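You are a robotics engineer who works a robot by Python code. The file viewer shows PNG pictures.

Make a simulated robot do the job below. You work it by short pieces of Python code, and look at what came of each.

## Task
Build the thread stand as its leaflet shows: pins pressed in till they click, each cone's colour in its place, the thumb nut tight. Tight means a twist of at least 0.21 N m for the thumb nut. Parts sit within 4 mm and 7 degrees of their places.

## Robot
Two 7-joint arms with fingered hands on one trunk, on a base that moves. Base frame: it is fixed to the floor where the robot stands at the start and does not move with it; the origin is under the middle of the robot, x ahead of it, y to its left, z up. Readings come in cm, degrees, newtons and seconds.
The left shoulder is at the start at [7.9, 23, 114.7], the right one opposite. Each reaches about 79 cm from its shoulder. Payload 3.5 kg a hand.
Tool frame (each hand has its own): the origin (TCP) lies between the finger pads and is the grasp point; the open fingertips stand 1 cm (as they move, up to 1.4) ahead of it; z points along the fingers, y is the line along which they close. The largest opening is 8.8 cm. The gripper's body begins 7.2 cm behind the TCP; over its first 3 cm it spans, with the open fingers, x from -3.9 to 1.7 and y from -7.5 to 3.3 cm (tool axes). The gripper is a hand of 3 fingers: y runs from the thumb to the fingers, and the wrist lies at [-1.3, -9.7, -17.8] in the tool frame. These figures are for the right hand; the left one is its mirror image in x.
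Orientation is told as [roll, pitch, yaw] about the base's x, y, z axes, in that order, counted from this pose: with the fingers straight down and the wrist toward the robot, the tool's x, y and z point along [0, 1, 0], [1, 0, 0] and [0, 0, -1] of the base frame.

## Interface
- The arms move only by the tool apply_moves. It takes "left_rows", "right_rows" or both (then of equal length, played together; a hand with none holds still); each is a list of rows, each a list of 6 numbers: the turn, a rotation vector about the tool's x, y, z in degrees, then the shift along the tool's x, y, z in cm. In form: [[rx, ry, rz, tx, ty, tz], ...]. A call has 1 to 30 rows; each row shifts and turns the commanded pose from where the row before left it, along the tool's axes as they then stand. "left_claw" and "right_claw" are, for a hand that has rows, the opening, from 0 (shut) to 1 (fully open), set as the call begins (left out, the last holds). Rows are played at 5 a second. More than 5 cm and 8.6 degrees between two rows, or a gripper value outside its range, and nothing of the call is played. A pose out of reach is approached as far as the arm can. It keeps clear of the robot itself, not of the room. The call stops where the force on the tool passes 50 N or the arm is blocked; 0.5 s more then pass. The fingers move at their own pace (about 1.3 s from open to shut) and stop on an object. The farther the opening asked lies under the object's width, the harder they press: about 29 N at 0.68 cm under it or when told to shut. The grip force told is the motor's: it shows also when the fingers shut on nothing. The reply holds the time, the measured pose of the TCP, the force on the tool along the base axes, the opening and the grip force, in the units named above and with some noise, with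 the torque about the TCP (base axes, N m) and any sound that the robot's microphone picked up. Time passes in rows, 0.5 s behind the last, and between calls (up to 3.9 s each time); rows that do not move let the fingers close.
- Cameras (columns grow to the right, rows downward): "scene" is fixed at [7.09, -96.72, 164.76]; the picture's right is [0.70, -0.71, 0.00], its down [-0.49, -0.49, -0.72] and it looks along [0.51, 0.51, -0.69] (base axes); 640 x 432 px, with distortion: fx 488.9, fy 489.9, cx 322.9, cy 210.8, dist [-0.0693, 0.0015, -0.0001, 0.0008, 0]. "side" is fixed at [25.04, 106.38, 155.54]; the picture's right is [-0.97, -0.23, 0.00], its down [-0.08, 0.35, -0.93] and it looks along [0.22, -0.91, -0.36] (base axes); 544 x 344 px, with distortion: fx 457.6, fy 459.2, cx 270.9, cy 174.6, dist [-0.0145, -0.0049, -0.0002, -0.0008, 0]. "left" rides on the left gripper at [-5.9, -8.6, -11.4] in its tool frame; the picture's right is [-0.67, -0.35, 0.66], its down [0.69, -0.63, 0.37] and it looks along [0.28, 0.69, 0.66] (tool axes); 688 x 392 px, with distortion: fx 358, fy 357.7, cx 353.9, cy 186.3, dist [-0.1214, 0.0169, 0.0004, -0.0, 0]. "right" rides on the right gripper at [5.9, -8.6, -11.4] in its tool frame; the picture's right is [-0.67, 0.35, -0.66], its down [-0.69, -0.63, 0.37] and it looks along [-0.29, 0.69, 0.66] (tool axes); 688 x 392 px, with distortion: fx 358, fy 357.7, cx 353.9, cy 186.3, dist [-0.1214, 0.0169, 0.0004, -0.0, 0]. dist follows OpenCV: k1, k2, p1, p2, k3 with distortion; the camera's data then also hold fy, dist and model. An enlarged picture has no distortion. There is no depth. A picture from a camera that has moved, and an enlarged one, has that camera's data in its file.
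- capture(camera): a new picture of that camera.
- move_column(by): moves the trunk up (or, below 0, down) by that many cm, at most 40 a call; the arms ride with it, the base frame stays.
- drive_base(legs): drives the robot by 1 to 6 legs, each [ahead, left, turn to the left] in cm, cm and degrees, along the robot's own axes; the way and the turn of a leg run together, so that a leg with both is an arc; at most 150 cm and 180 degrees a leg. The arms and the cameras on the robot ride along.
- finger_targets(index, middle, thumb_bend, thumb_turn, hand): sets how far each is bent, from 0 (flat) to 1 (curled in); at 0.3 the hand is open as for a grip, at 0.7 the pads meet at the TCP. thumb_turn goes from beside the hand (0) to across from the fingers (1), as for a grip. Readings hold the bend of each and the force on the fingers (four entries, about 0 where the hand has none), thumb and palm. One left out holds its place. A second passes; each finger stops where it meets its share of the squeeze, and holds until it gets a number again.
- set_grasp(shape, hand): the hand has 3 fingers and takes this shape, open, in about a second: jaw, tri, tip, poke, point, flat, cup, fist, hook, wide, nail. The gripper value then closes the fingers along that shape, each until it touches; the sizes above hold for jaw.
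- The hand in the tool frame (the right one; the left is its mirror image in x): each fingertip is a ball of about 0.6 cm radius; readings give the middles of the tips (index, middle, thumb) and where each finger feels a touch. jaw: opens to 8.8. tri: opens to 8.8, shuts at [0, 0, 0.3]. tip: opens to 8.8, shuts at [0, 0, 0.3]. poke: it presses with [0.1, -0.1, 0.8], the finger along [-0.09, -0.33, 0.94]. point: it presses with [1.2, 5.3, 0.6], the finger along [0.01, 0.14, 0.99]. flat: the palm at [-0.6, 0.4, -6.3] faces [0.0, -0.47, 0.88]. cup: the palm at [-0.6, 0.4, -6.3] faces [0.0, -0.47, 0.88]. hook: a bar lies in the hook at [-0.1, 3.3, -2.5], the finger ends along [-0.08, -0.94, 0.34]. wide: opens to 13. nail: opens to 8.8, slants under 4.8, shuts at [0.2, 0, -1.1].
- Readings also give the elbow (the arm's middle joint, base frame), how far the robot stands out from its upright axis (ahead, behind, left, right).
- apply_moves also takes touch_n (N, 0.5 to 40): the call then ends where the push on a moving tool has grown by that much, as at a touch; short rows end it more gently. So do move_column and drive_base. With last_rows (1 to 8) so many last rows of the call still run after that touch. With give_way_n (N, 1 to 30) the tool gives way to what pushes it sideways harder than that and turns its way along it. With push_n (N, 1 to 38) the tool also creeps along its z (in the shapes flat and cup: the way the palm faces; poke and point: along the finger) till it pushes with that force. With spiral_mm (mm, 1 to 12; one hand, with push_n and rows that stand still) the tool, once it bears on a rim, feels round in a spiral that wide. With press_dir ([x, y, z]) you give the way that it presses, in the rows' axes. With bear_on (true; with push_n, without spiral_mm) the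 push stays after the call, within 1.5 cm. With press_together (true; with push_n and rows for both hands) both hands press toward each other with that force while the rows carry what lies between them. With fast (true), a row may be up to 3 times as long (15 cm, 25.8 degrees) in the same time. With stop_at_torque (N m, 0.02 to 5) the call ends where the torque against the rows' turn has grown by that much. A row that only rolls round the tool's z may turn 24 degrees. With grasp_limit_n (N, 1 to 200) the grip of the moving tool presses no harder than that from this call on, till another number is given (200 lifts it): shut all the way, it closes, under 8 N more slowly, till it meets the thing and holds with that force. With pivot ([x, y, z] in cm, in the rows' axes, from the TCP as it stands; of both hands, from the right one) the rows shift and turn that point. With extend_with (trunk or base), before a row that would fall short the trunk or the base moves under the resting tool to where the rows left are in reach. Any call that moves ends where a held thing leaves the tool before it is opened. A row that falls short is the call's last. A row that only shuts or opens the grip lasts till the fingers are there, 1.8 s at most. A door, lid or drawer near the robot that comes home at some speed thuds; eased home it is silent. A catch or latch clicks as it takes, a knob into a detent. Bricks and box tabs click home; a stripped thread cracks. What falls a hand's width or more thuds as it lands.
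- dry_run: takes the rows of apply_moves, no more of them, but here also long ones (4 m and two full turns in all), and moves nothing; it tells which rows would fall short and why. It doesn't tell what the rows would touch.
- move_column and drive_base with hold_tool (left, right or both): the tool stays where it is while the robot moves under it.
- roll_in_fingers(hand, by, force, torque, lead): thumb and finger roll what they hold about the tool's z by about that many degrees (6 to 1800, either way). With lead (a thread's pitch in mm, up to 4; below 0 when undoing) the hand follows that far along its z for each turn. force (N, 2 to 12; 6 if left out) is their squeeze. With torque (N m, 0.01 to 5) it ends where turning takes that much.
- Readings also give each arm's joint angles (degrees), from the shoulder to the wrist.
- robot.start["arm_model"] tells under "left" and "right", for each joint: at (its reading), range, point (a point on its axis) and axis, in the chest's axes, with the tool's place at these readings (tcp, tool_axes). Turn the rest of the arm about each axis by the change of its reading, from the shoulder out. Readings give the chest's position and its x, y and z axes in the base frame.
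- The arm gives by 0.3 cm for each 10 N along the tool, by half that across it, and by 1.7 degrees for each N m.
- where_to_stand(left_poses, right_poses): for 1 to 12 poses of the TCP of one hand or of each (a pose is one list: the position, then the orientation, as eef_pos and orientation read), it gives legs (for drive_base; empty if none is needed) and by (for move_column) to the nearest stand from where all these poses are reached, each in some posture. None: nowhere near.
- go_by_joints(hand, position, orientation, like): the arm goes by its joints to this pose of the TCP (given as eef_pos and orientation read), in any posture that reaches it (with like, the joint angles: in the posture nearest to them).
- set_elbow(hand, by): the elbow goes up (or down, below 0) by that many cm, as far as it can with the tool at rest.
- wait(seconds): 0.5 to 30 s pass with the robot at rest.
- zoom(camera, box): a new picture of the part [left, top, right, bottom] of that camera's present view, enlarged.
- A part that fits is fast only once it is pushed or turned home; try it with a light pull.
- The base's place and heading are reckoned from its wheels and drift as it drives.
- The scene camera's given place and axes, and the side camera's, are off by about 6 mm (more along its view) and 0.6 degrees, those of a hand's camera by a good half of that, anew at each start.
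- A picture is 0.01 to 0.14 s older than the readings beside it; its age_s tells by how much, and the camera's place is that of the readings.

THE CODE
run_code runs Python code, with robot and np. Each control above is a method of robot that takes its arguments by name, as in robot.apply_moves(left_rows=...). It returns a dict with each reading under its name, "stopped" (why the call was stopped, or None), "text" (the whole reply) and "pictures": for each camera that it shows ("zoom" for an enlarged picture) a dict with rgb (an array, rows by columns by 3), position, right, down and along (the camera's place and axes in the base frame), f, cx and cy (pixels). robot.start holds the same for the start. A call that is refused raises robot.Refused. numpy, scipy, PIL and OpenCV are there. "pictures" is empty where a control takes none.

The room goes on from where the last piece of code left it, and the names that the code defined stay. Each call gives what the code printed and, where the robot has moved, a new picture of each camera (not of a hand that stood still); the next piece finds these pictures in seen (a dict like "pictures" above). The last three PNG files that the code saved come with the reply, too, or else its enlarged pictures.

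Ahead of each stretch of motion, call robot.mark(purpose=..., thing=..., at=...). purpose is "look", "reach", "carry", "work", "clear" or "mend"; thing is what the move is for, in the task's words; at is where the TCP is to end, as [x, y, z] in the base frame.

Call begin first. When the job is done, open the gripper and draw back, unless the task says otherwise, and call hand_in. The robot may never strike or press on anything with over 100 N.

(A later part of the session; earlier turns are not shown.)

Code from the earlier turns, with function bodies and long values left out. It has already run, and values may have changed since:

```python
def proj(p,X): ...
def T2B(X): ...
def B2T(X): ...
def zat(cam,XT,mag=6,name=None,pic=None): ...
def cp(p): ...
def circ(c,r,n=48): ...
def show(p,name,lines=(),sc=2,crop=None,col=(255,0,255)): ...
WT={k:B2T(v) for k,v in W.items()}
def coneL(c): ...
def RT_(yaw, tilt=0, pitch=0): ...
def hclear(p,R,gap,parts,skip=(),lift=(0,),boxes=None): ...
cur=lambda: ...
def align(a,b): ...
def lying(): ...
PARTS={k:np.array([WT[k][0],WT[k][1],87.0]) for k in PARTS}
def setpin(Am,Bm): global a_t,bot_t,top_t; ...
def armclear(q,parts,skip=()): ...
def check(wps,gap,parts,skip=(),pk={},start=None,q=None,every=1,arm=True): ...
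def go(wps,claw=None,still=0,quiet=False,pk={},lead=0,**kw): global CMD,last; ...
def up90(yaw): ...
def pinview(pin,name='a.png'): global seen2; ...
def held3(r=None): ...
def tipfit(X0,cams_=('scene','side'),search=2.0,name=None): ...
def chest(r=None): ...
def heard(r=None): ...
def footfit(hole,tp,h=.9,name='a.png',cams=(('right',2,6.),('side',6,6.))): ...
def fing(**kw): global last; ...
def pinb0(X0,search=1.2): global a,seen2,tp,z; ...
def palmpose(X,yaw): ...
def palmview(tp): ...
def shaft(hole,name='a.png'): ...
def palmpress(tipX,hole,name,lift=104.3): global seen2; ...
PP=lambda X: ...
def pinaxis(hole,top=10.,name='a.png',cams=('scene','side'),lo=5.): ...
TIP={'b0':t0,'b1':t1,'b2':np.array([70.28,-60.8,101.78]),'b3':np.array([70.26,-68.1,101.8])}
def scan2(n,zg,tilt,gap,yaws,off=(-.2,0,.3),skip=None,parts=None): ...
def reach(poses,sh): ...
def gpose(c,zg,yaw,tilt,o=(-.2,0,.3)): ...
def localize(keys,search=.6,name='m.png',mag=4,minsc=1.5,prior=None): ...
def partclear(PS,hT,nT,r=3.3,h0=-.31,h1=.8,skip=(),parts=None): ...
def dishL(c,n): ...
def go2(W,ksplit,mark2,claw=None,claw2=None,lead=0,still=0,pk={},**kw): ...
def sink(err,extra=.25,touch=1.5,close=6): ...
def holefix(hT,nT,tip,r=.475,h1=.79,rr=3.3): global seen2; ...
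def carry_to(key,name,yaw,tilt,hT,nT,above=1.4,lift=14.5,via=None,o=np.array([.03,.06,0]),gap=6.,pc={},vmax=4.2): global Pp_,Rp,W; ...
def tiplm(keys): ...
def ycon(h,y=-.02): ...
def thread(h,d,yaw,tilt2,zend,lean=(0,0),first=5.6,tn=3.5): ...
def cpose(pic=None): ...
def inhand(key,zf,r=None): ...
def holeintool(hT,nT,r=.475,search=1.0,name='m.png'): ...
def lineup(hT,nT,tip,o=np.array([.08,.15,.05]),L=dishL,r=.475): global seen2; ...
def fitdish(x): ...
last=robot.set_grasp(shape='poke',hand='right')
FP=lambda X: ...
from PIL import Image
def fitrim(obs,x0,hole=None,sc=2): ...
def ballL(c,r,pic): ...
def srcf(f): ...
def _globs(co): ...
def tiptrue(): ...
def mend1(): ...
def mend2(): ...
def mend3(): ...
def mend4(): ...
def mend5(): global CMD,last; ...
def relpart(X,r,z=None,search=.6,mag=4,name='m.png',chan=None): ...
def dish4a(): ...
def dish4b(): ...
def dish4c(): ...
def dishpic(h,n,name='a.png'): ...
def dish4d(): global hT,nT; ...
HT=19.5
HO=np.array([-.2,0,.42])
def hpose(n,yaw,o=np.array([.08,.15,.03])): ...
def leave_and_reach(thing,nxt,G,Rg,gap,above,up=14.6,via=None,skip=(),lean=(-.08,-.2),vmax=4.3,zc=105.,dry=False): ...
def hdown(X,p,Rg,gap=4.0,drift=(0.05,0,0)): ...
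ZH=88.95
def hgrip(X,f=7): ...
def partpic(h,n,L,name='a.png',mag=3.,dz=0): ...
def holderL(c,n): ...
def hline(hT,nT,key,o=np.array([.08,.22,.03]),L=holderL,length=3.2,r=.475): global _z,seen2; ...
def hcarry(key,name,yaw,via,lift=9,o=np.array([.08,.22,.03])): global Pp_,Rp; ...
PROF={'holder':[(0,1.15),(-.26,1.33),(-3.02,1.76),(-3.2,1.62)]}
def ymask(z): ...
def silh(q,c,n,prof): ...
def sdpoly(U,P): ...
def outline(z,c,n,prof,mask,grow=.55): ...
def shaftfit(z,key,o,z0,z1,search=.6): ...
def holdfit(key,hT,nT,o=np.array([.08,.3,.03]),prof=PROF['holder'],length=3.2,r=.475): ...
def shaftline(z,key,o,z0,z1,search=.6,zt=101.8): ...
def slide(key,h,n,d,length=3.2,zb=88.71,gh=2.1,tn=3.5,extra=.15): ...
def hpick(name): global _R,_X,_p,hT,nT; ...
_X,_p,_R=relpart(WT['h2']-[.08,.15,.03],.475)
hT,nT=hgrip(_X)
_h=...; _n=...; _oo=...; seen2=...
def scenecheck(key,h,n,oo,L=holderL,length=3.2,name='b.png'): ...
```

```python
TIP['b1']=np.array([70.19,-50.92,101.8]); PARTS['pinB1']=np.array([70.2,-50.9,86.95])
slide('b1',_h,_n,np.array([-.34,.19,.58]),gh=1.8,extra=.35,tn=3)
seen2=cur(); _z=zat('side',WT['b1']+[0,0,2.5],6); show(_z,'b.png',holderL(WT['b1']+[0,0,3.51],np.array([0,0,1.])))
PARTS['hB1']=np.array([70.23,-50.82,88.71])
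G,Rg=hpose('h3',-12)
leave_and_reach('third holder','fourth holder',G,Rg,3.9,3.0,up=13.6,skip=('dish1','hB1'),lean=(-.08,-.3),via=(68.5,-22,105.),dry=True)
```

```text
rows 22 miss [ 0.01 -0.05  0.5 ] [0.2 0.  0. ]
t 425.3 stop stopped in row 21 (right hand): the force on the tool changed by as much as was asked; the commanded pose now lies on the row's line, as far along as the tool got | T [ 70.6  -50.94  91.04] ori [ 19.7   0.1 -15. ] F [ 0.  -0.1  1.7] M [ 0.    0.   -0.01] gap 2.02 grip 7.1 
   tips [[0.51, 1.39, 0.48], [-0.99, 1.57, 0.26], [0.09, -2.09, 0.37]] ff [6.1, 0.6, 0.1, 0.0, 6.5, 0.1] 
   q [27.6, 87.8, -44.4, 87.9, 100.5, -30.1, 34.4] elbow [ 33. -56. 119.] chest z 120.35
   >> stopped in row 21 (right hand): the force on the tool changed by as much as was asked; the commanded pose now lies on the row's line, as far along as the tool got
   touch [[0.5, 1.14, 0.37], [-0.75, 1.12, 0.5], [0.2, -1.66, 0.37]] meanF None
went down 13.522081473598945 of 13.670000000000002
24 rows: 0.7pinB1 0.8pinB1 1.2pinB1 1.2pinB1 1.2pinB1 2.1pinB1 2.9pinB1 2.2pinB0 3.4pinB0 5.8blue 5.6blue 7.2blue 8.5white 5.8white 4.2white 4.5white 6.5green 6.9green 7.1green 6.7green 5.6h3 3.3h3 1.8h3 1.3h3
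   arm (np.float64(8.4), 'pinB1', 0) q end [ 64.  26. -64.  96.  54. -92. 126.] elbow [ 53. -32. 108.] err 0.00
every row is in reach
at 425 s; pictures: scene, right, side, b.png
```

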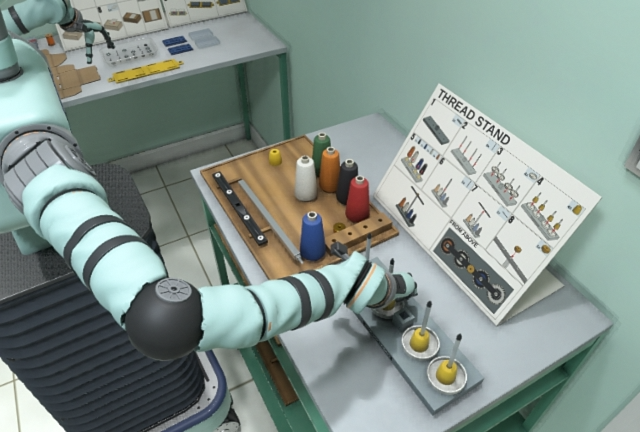

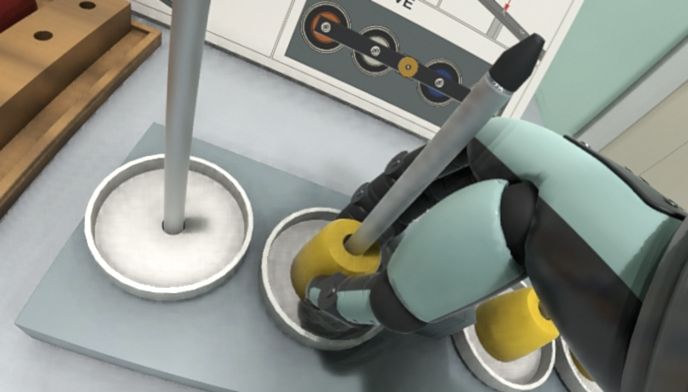

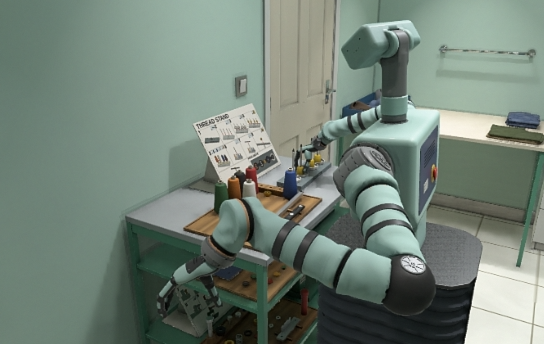

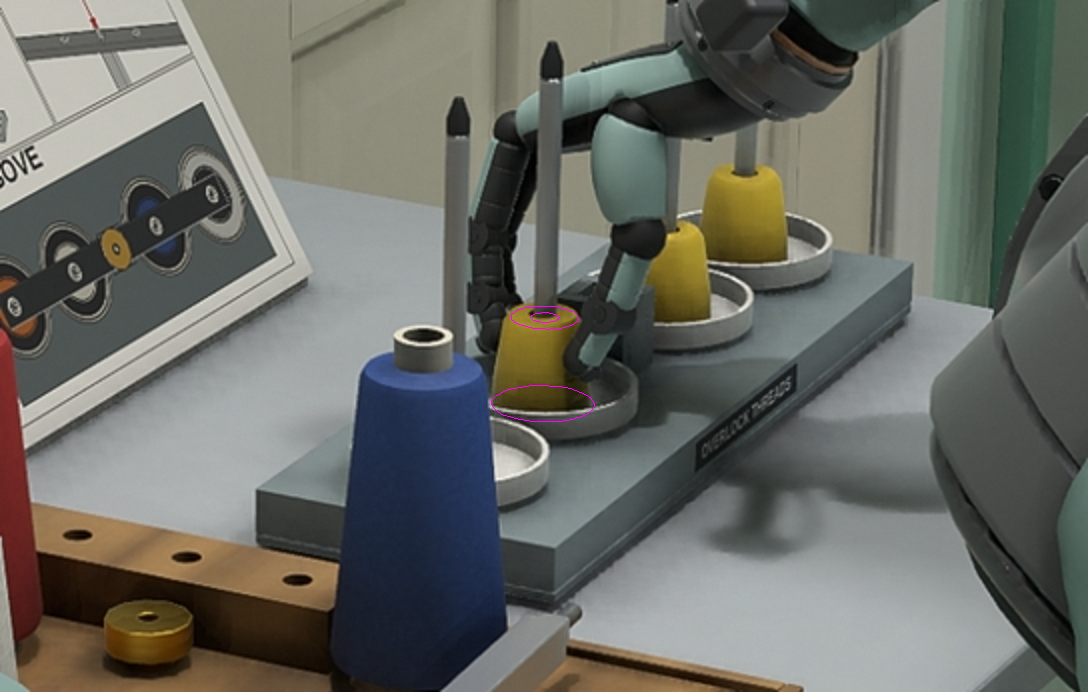

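```python
leave_and_reach('third holder','fourth holder',G,Rg,3.9,3.0,up=13.6,skip=('dish1','hB1'),lean=(-.15,-.25),via=(68.5,-22,105.))
_X,_p,_R=relpart(WT['h3']-[.08,.15,.03],.475)
print('descent needed',_X-[0,0,90.21-ZH]-Rg@HO-_p)
_z=zat('scene',(70.3,-52,91),5); show(_z,'b.png',holderL(WT['b1']+[0,0,3.51],np.array([0,0,1.])))
```

```text
24 rows: 0.7pinB1 0.8pinB1 1.2pinB1 1.2pinB1 1.2pinB1 2.1pinB1 2.9pinB1 2.2pinB0 3.4pinB0 5.8blue 5.6blue 7.2blue 8.5white 5.8white 4.2white 4.5white 6.5green 6.9green 7.1green 6.7green 5.6h3 3.3h3 1.8h3 1.3h3
   arm (np.float64(8.4), 'pinB1', 0) q end [ 64.  26. -64.  96.  54. -92. 126.] elbow [ 53. -32. 108.] err 0.00
every row is in reach
t 426.6 stop None | T [ 70.62 -50.94  90.99] ori [ 19.7   0.  -15. ] F [-0.4  0.1 -0.5] M [ 0.    0.   -0.02] gap 3.78 grip 0.1 
   tips [[0.54, 2.65, 0.39], [-0.88, 2.51, 0.3], [0.02, -2.63, 0.26]] ff [0.1, 0.0, 0.1, 0.1, 0.0, 0.0] 
   q [27.6, 87.7, -44.4, 87.8, 100.4, -30.0, 34.4] elbow [ 33. -56. 119.] chest z 120.35
   touch None meanF [-0.1  -0.17  0.49]
rows 25 miss [-0.13 -0.08 -0.06] [0.1 0.1 0.1]
t 432.4 stop None | T [72.4   0.52 92.32] ori [ 19.6   0.1 -11.9] F [ 0.1 -0.8 -0.5] M [ 0.   -0.01  0.02] gap 3.81 grip 0.1 
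   tips [[0.54, 2.65, 0.39], [-0.88, 2.51, 0.3], [0.02, -2.63, 0.26]] ff [0.0, 0.1, 0.0, 0.0, 0.0, 0.0] 
   q [67.7, 28.8, -67.2, 98.9, 56.7, -92.4, 130.0] elbow [ 54. -32. 109.] chest z 119.49
   touch None meanF None
seen at [72.55  0.58 90.18] in tool [-0.58  0.05  2.09] score 0.7 cpose [72.47  0.44 92.35]
descent needed [ 0.08  0.19 -2.97]
at 432 s; pictures: scene, right, side, m.png, b.png
```

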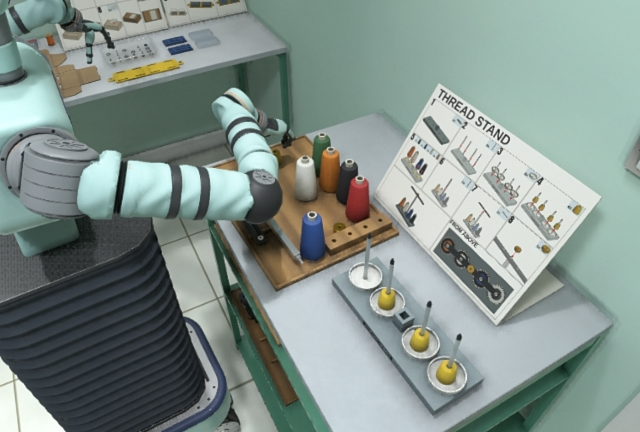

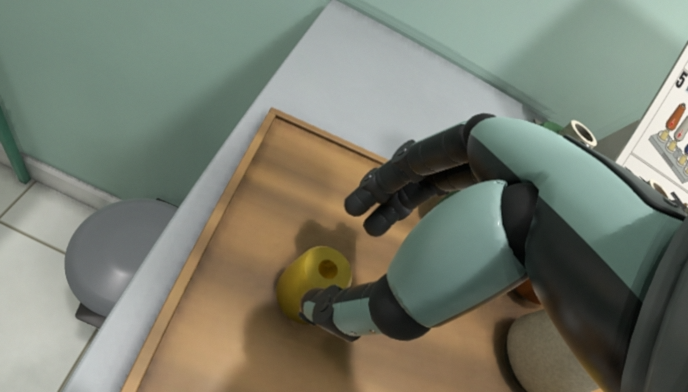

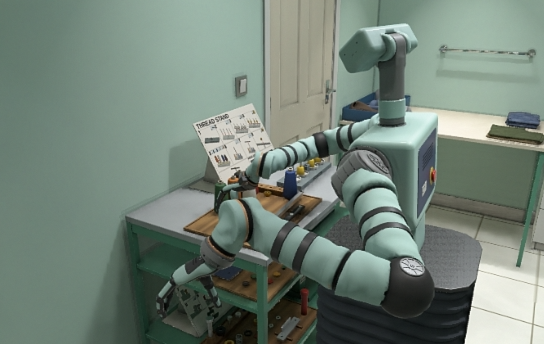

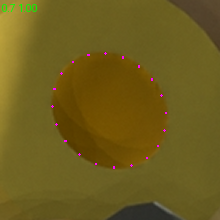

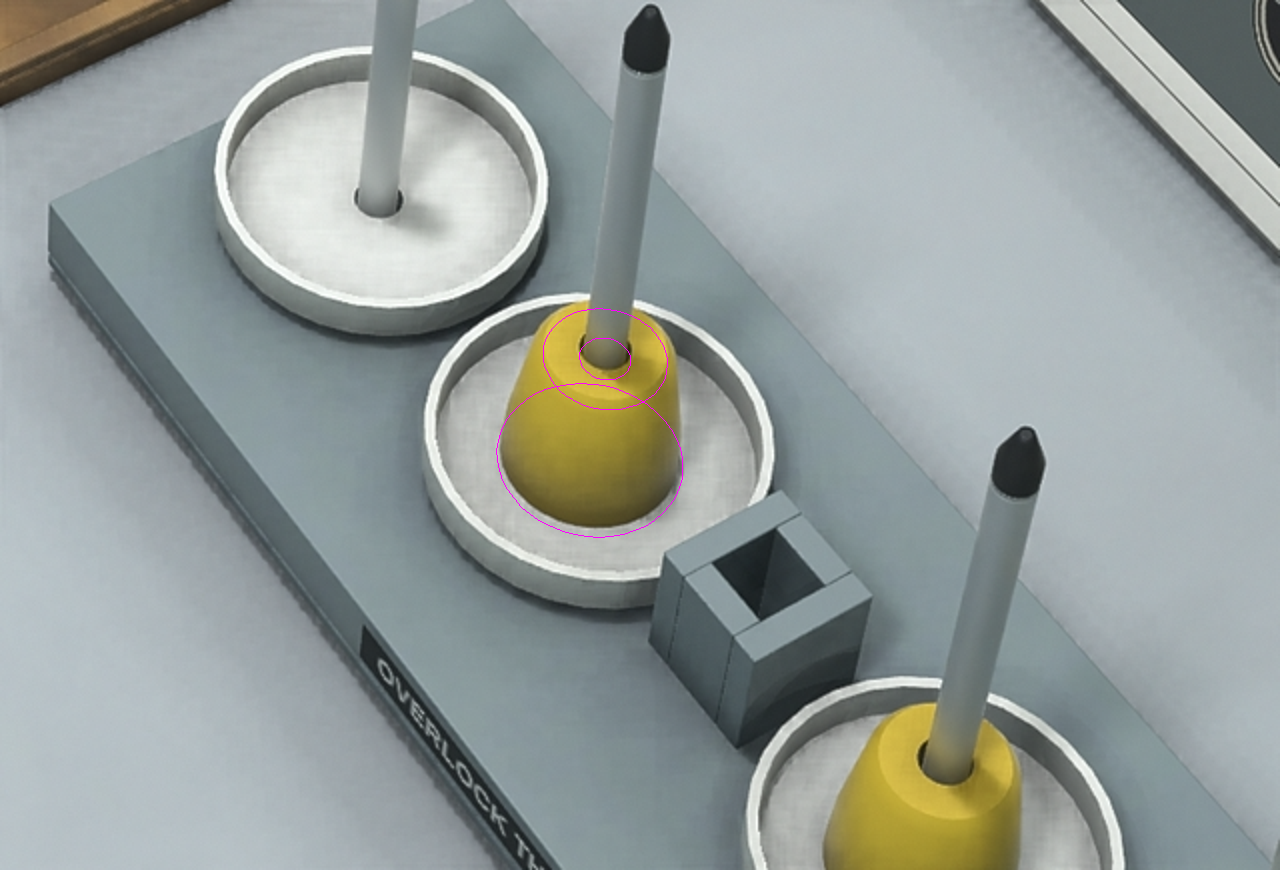

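```python
if hpick('h3'):
    if hcarry('b0','fourth holder',-18,[69.5,-14,106.],lift=12):
        seen2=cur(); _h,_n,d_,_oo=holdfit('b0',hT,nT,o=np.array([.1,.2,0])); scenecheck('b0',_h,_n,_oo)
```

```text
rows 4 miss [-0.21 -0.04  0.11] [0.1 0.1 0.1]
t 434.1 stop None | T [72.4   0.73 89.51] ori [ 19.6   0.1 -11.9] F [ 0.2 -0.5  0.2] M [ 0.02 -0.    0.01] gap 3.81 grip 0.0 
   tips [[0.54, 2.65, 0.39], [-0.88, 2.51, 0.3], [0.02, -2.63, 0.26]] ff [0.0, 0.0, 0.0, 0.0, 0.0, 0.0] 
   q [65.3, 27.2, -68.8, 96.0, 52.1, -88.8, 129.0] elbow [ 54. -32. 107.] chest z 119.49
   touch None meanF None
seen at [72.65  0.6  90.18] in tool [ 0.16  0.09 -0.6 ] score 0.8 cpose [72.58  0.67 89.56]
axis off in tool [-0.06  0.09  0.16]
t 435.4 stop None | T [72.41  0.71 89.49] ori [ 19.6   0.1 -11.9] F [ 0.1 -0.2 -0.3] M [ 0.02  0.01 -0.03] gap 2.06 grip 7.1 
   tips [[0.51, 1.61, 0.35], [-0.92, 1.74, 0.28], [0.03, -1.82, 0.28]] ff [4.9, 1.8, 0.0, 0.0, 6.5, 0.1] 
   q [65.3, 27.2, -68.8, 96.0, 52.1, -88.7, 129.0] elbow [ 54. -32. 107.] chest z 119.49
   touch [[0.44, 1.18, 0.34], [-0.71, 1.36, 0.53], [0.02, -1.34, 0.4]] meanF [-0.14 -0.08  0.38]
seen at [72.6   0.65 90.18] in tool [ 0.22  0.02 -0.6 ] score 0.9 cpose [72.58  0.65 89.54]
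19 rows: 2.7table 4.3table 5.6green 6.0green 6.8green 7.1green 7.2green 6.5white 5.7white 6.5white 8.3white 9.6blue 7.7blue 7.4blue 5.9pinB0 4.0pinB0 3.4pinB0 2.7pinB0 2.4pinB0
   arm (np.float64(7.9), 'blue', 0) q end [ 29.  98. -27. 107.  97. -52.  67.] elbow [ 31. -56. 124.] err 0.00
  part: 8.3green 8.4green 8.7green 8.9green 8.8green 8.2green 7.5green 5.6white 4.6white 5.1white 6.5white 7.6blue 6.0blue 6.0blue 4.9pinB0 2.6pinB0 2.0pinB0 1.1pinB0 0.7pinB0
rows 20 miss [-0.23  0.1   0.14] [ 0.3 -0.2 -0.3]
t 440.3 stop None | T [ 69.78 -43.75 105.24] ori [ 19.8  -0.1 -18.3] F [ 0.2 -0.1  0.6] M [-0.02  0.01  0.03] gap 2.05 grip 7.2 
   tips [[0.59, 1.63, 0.36], [-0.92, 1.74, 0.28], [0.03, -1.82, 0.28]] ff [5.0, 1.5, 0.0, 0.0, 6.2, 0.0] 
   q [35.1, 102.1, -35.1, 109.3, 96.0, -48.2, 68.7] elbow [ 31. -56. 126.] chest z 119.7
   touch [[0.41, 1.25, 0.42], [-0.78, 1.34, 0.41], [0.07, -1.39, 0.44]] meanF None
   shaft: low 0.18 high 0.11
shaft shift hand 0.07 side 0.06 o [ 0.03  0.16 -0.07] in-hand shift [-0.04 -0.1  -0.01] axis [ 0.   -0.02  1.  ] rms 0.41 88 52
bottom - tip [-0.35  0.05  0.77] top - tip [-0.35 -0.03  3.97]
   shaft: low -0.08 high -0.12
scene: pin tip off its model by -0.13 along [-0.78  0.62  0.  ]
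at 440 s; pictures: scene, right, side, m.png, a.png, b.png
```

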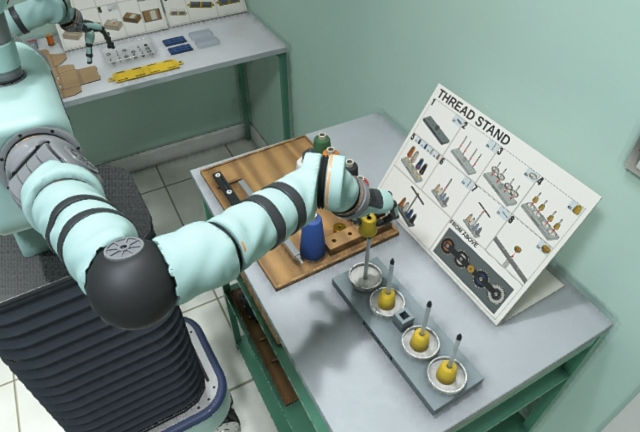

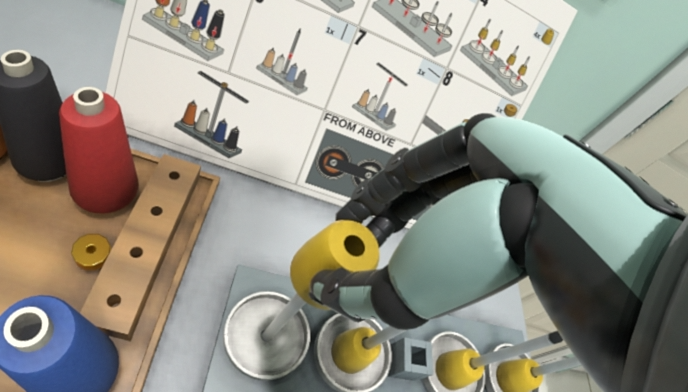

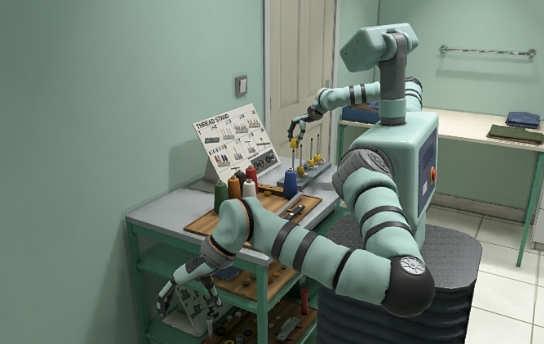

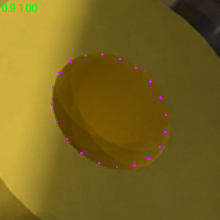

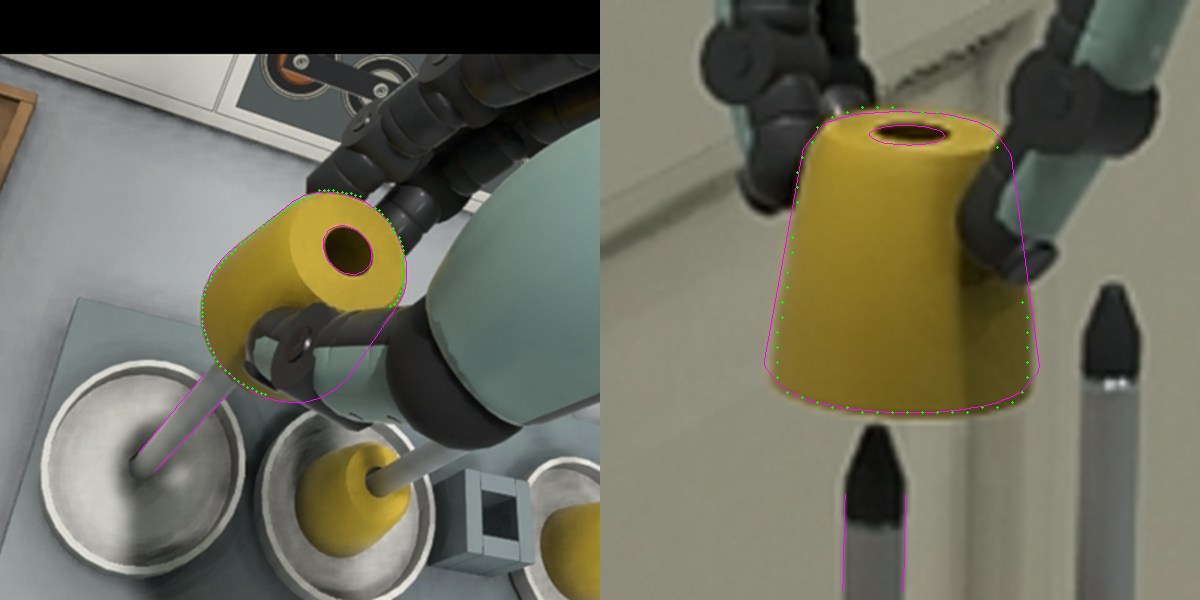

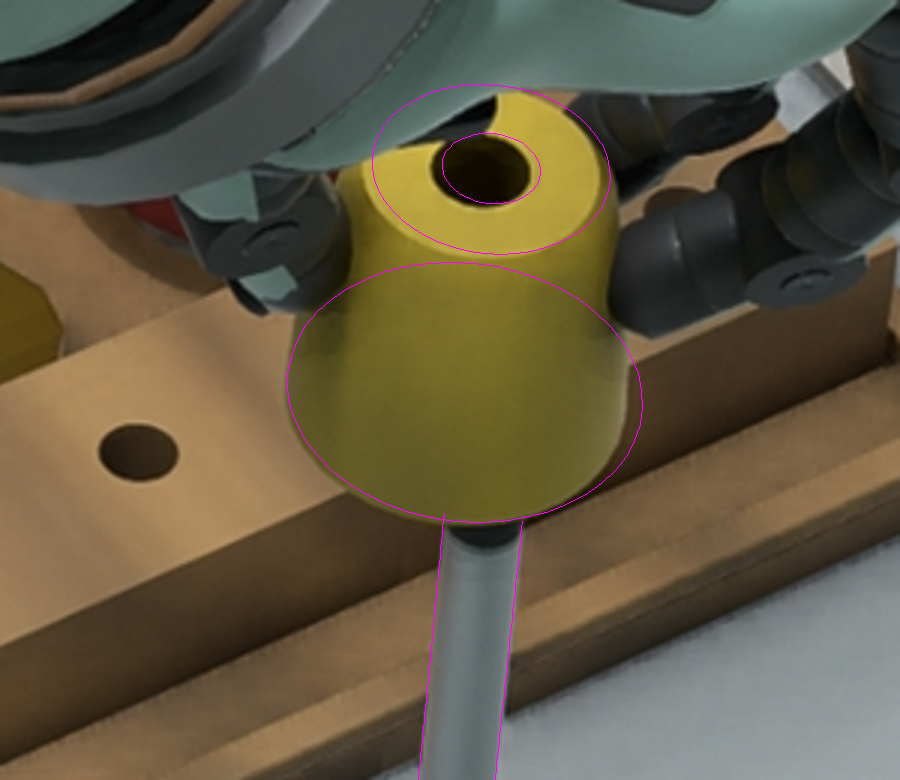

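```python
TIP['b0']=np.array([70.19,-43.67,101.8]); PARTS['pinB0']=np.array([70.2,-43.66,86.95])
slide('b0',_h,_n,np.array([-.37,.09,.75]),gh=2.3,extra=.35,tn=3)
seen2=cur(); _z=zat('side',WT['b0']+[0,-5,2.5],6); show(_z,'b.png',holderL(WT['b0']+[0,0,3.51],np.array([0,0,1.]))+holderL(WT['b1']+[0,0,3.51],np.array([0,0,1.])))
PARTS['hB0']=np.array([70.23,-43.64,88.71])
_z=zat('scene',(78,-18,93),4.5); show(_z,'a.png')
srcf(coneL)
```

```text
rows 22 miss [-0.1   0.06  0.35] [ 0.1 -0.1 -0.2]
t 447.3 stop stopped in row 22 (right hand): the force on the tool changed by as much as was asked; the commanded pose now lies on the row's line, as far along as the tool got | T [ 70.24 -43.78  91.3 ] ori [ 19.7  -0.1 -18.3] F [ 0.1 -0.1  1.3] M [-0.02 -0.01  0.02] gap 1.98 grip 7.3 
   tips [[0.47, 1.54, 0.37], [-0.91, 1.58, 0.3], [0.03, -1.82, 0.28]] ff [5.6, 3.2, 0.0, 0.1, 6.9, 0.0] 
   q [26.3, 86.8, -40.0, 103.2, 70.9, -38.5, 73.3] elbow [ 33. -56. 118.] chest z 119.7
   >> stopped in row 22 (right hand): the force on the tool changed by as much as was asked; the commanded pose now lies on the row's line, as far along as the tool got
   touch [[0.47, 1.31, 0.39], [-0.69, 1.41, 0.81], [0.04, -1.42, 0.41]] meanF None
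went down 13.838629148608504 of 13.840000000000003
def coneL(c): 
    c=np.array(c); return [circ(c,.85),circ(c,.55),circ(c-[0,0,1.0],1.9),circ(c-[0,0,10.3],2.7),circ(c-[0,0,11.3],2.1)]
at 447 s; pictures: scene, right, side, b.png, a.png
```

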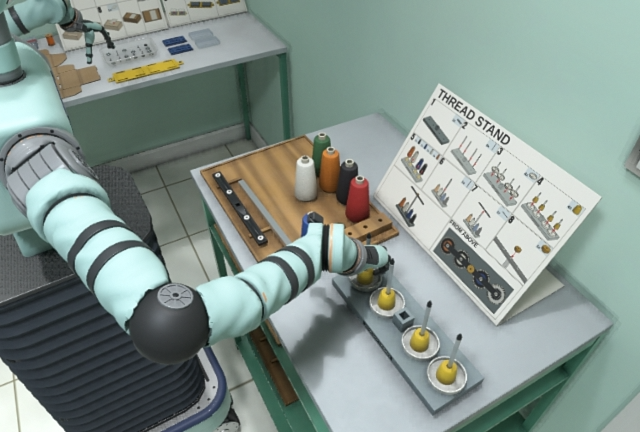

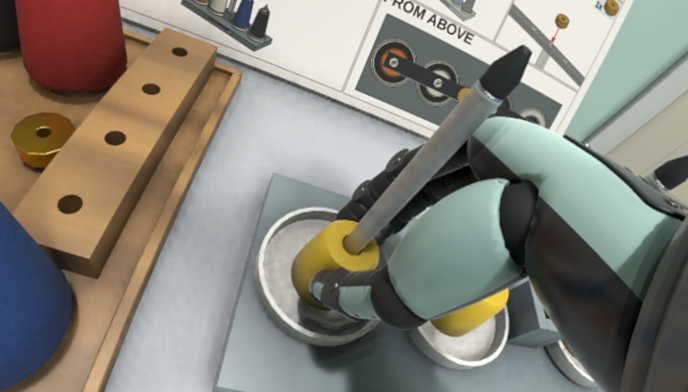

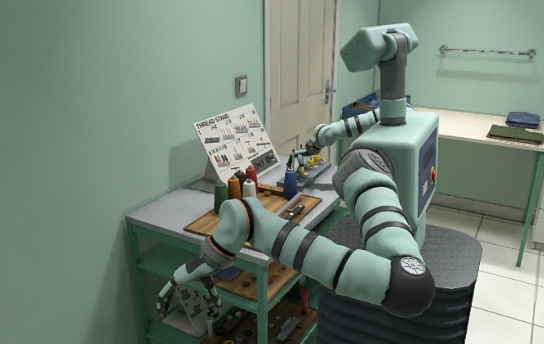

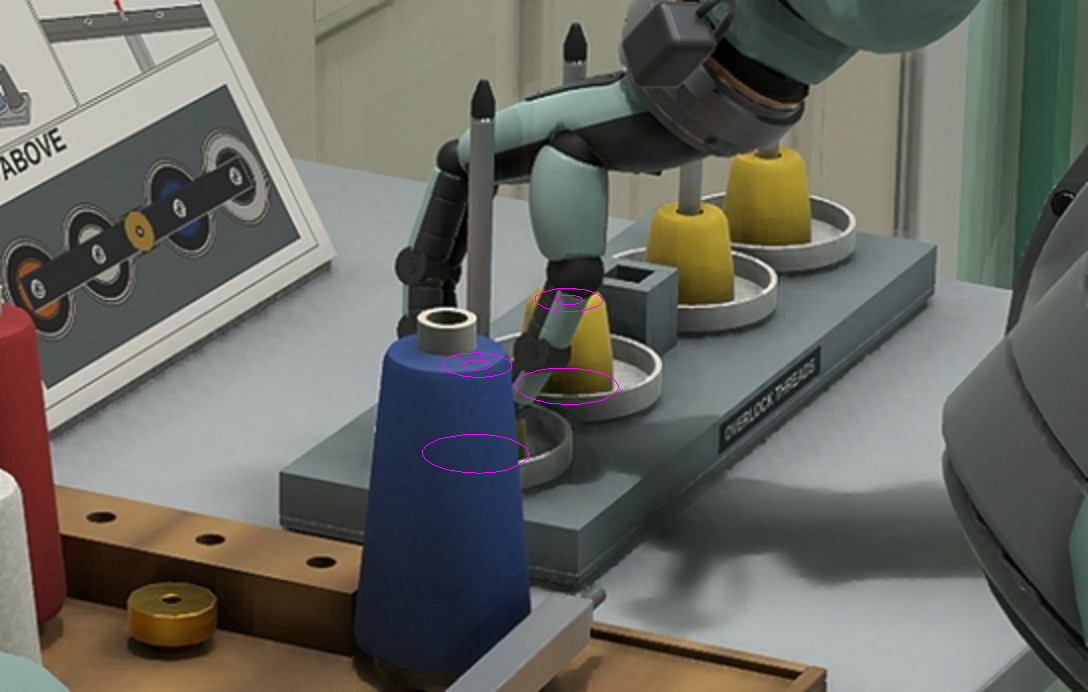

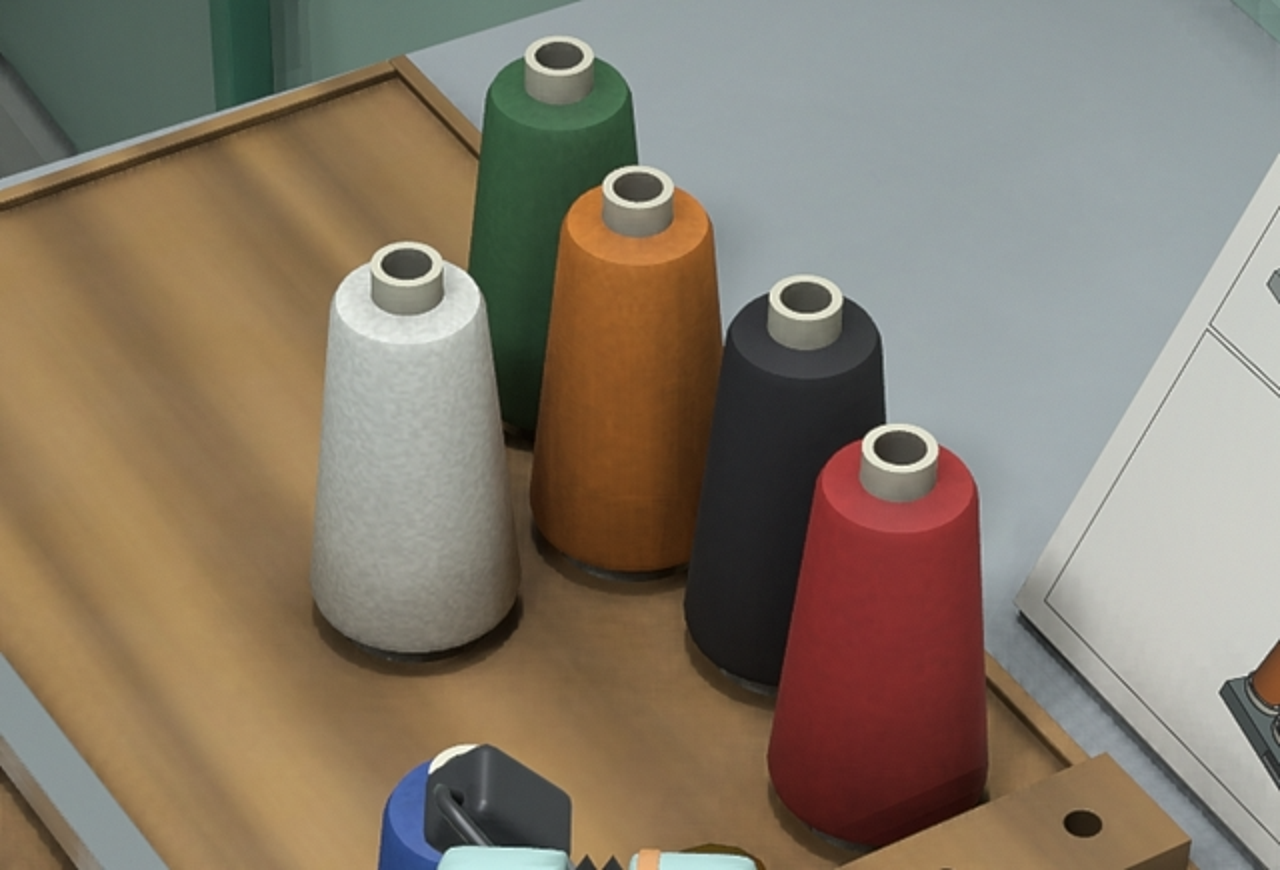

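```python
PROF['cone']=[(0,.86),(-1.28,1.87),(-10.4,2.72),(-10.75,2.5),(-11.33,2.05)]
def coneO(z,c,n,prof=None):
    """outline of a cone (top centre c, axis n) in picture z, as 3-D lines"""
    A_=align([0,0,1],n); w=np.cross(n,c-B2T(cp(z)['position'])); w/=np.linalg.norm(w); pr=prof or PROF['cone']
    return [circ([0,0,h],r)@A_.T+c for h,r in [(0,.62),pr[0],pr[1],pr[2],pr[4]]]+[np.array([c+n*pr[1][0]+s*w*pr[1][1],c+n*pr[2][0]+s*w*pr[2][1]]) for s in (1,-1)]
_up=np.array([0,0,1.])
show(_z,'a.png',coneO(_z,WT['white'],_up)+coneO(_z,WT['red'],_up)+[circ(WT[k],.62) for k in ('orange','black','green')])
_z2=zat('side',WT['blue']-[0,0,6],6); show(_z2,'b.png',coneO(_z2,WT['blue'],_up))
CO=np.array([-.17,0,.35]); ZC=95.3
P_=dict(PARTS)
for n_ in ['blue','white','orange','black']:
    print(n_,' '.join('%d:%.1f%s'%((y,)+(lambda a:(a[0],a[1][:4]))(hclear(P_[n_]*[1,1,0]+[0,0,ZC]-RT_(y,0)@CO,RT_(y,0),5.2,P_,(n_,),(0,1,2,4,6,9,12)))) for y in range(-60,61,10)))
    P_.pop(n_)
```

```text
blue -60:5.3bloc -50:5.3bloc -40:5.3mast -30:5.2mast -20:5.2mast -10:5.2mast 0:5.2mast 10:5.2mast 20:5.2mast 30:5.2mast 40:5.3mast 50:5.3mast 60:5.4mast
white -60:2.0oran -50:1.4oran -40:0.8oran -30:0.3oran -20:-0.0oran -10:-0.1oran 0:-0.1oran 10:-0.4oran 20:-0.3oran 30:0.2oran 40:0.8oran 50:1.5oran 60:2.2oran
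orange -60:-0.8blac -50:-0.4blac -40:0.2blac -30:0.9blac -20:1.6blac -10:2.3blac 0:2.9blac 10:2.3gree 20:1.6gree 30:0.9gree 40:0.3gree 50:-0.2gree 60:-0.5gree
black -60:0.4red -50:1.1red -40:1.8red -30:2.5red -20:3.1red -10:3.6red 0:3.7red 10:3.2red 20:2.6red 30:2.1red 40:1.5red 50:1.0red 60:0.6red
at 447 s; pictures: a.png, b.png
```

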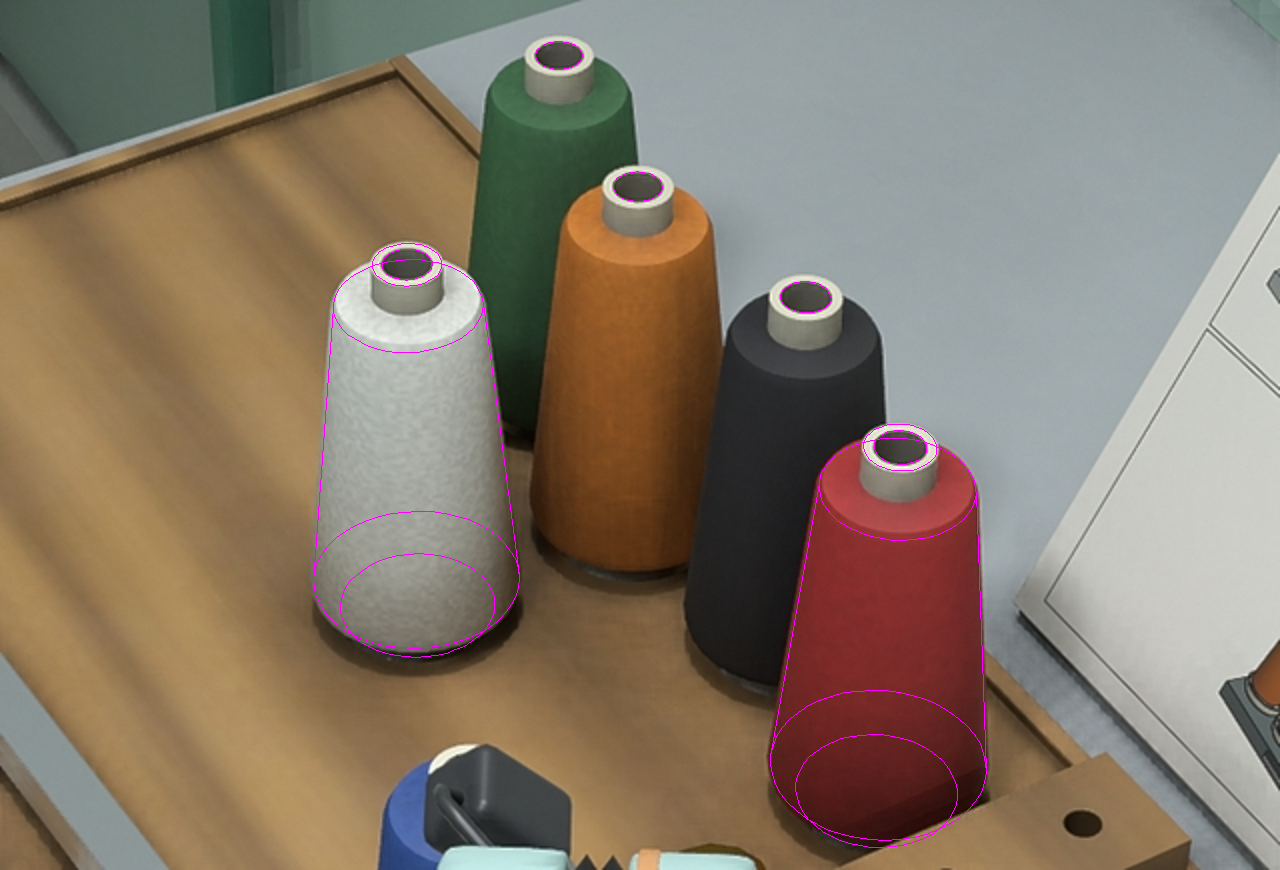

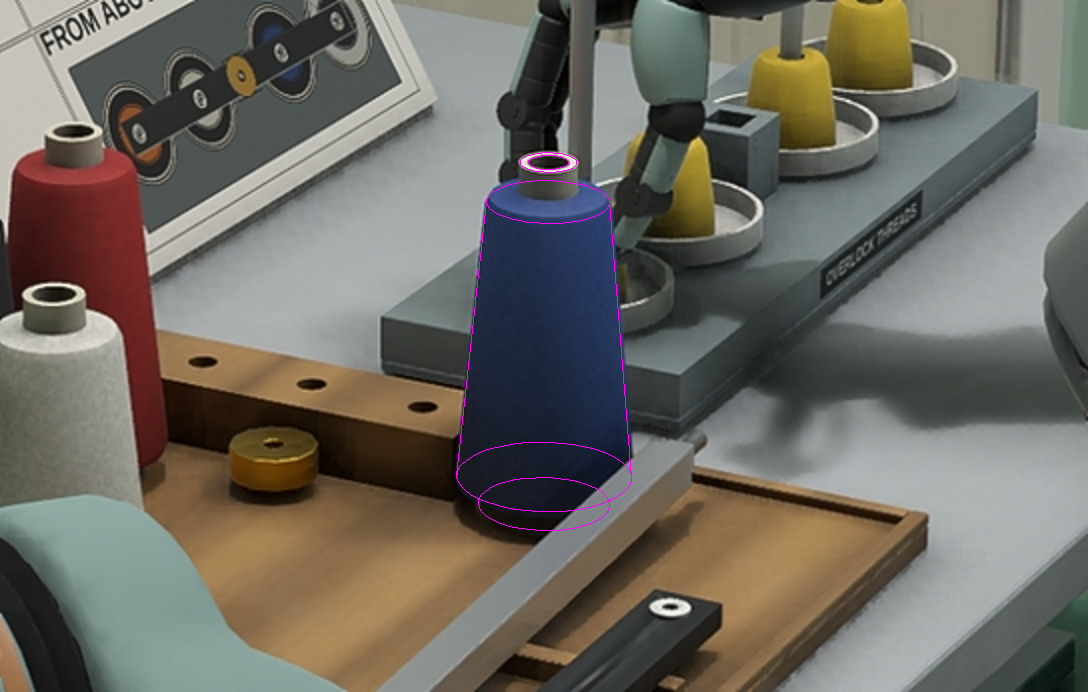

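```python
for nm,bx in (('a.png',[385,125,485,235]),('b.png',[425,215,535,305]),('c.png',[455,130,595,290])):
    _q=robot.zoom(camera='scene',box=bx)['pictures']['zoom']; Image.fromarray(_q['rgb']).resize((_q['rgb'].shape[1]*2,_q['rgb'].shape[0]*2),Image.LANCZOS).save(nm)
```

```text
at 447 s; pictures: a.png, b.png, c.png
```

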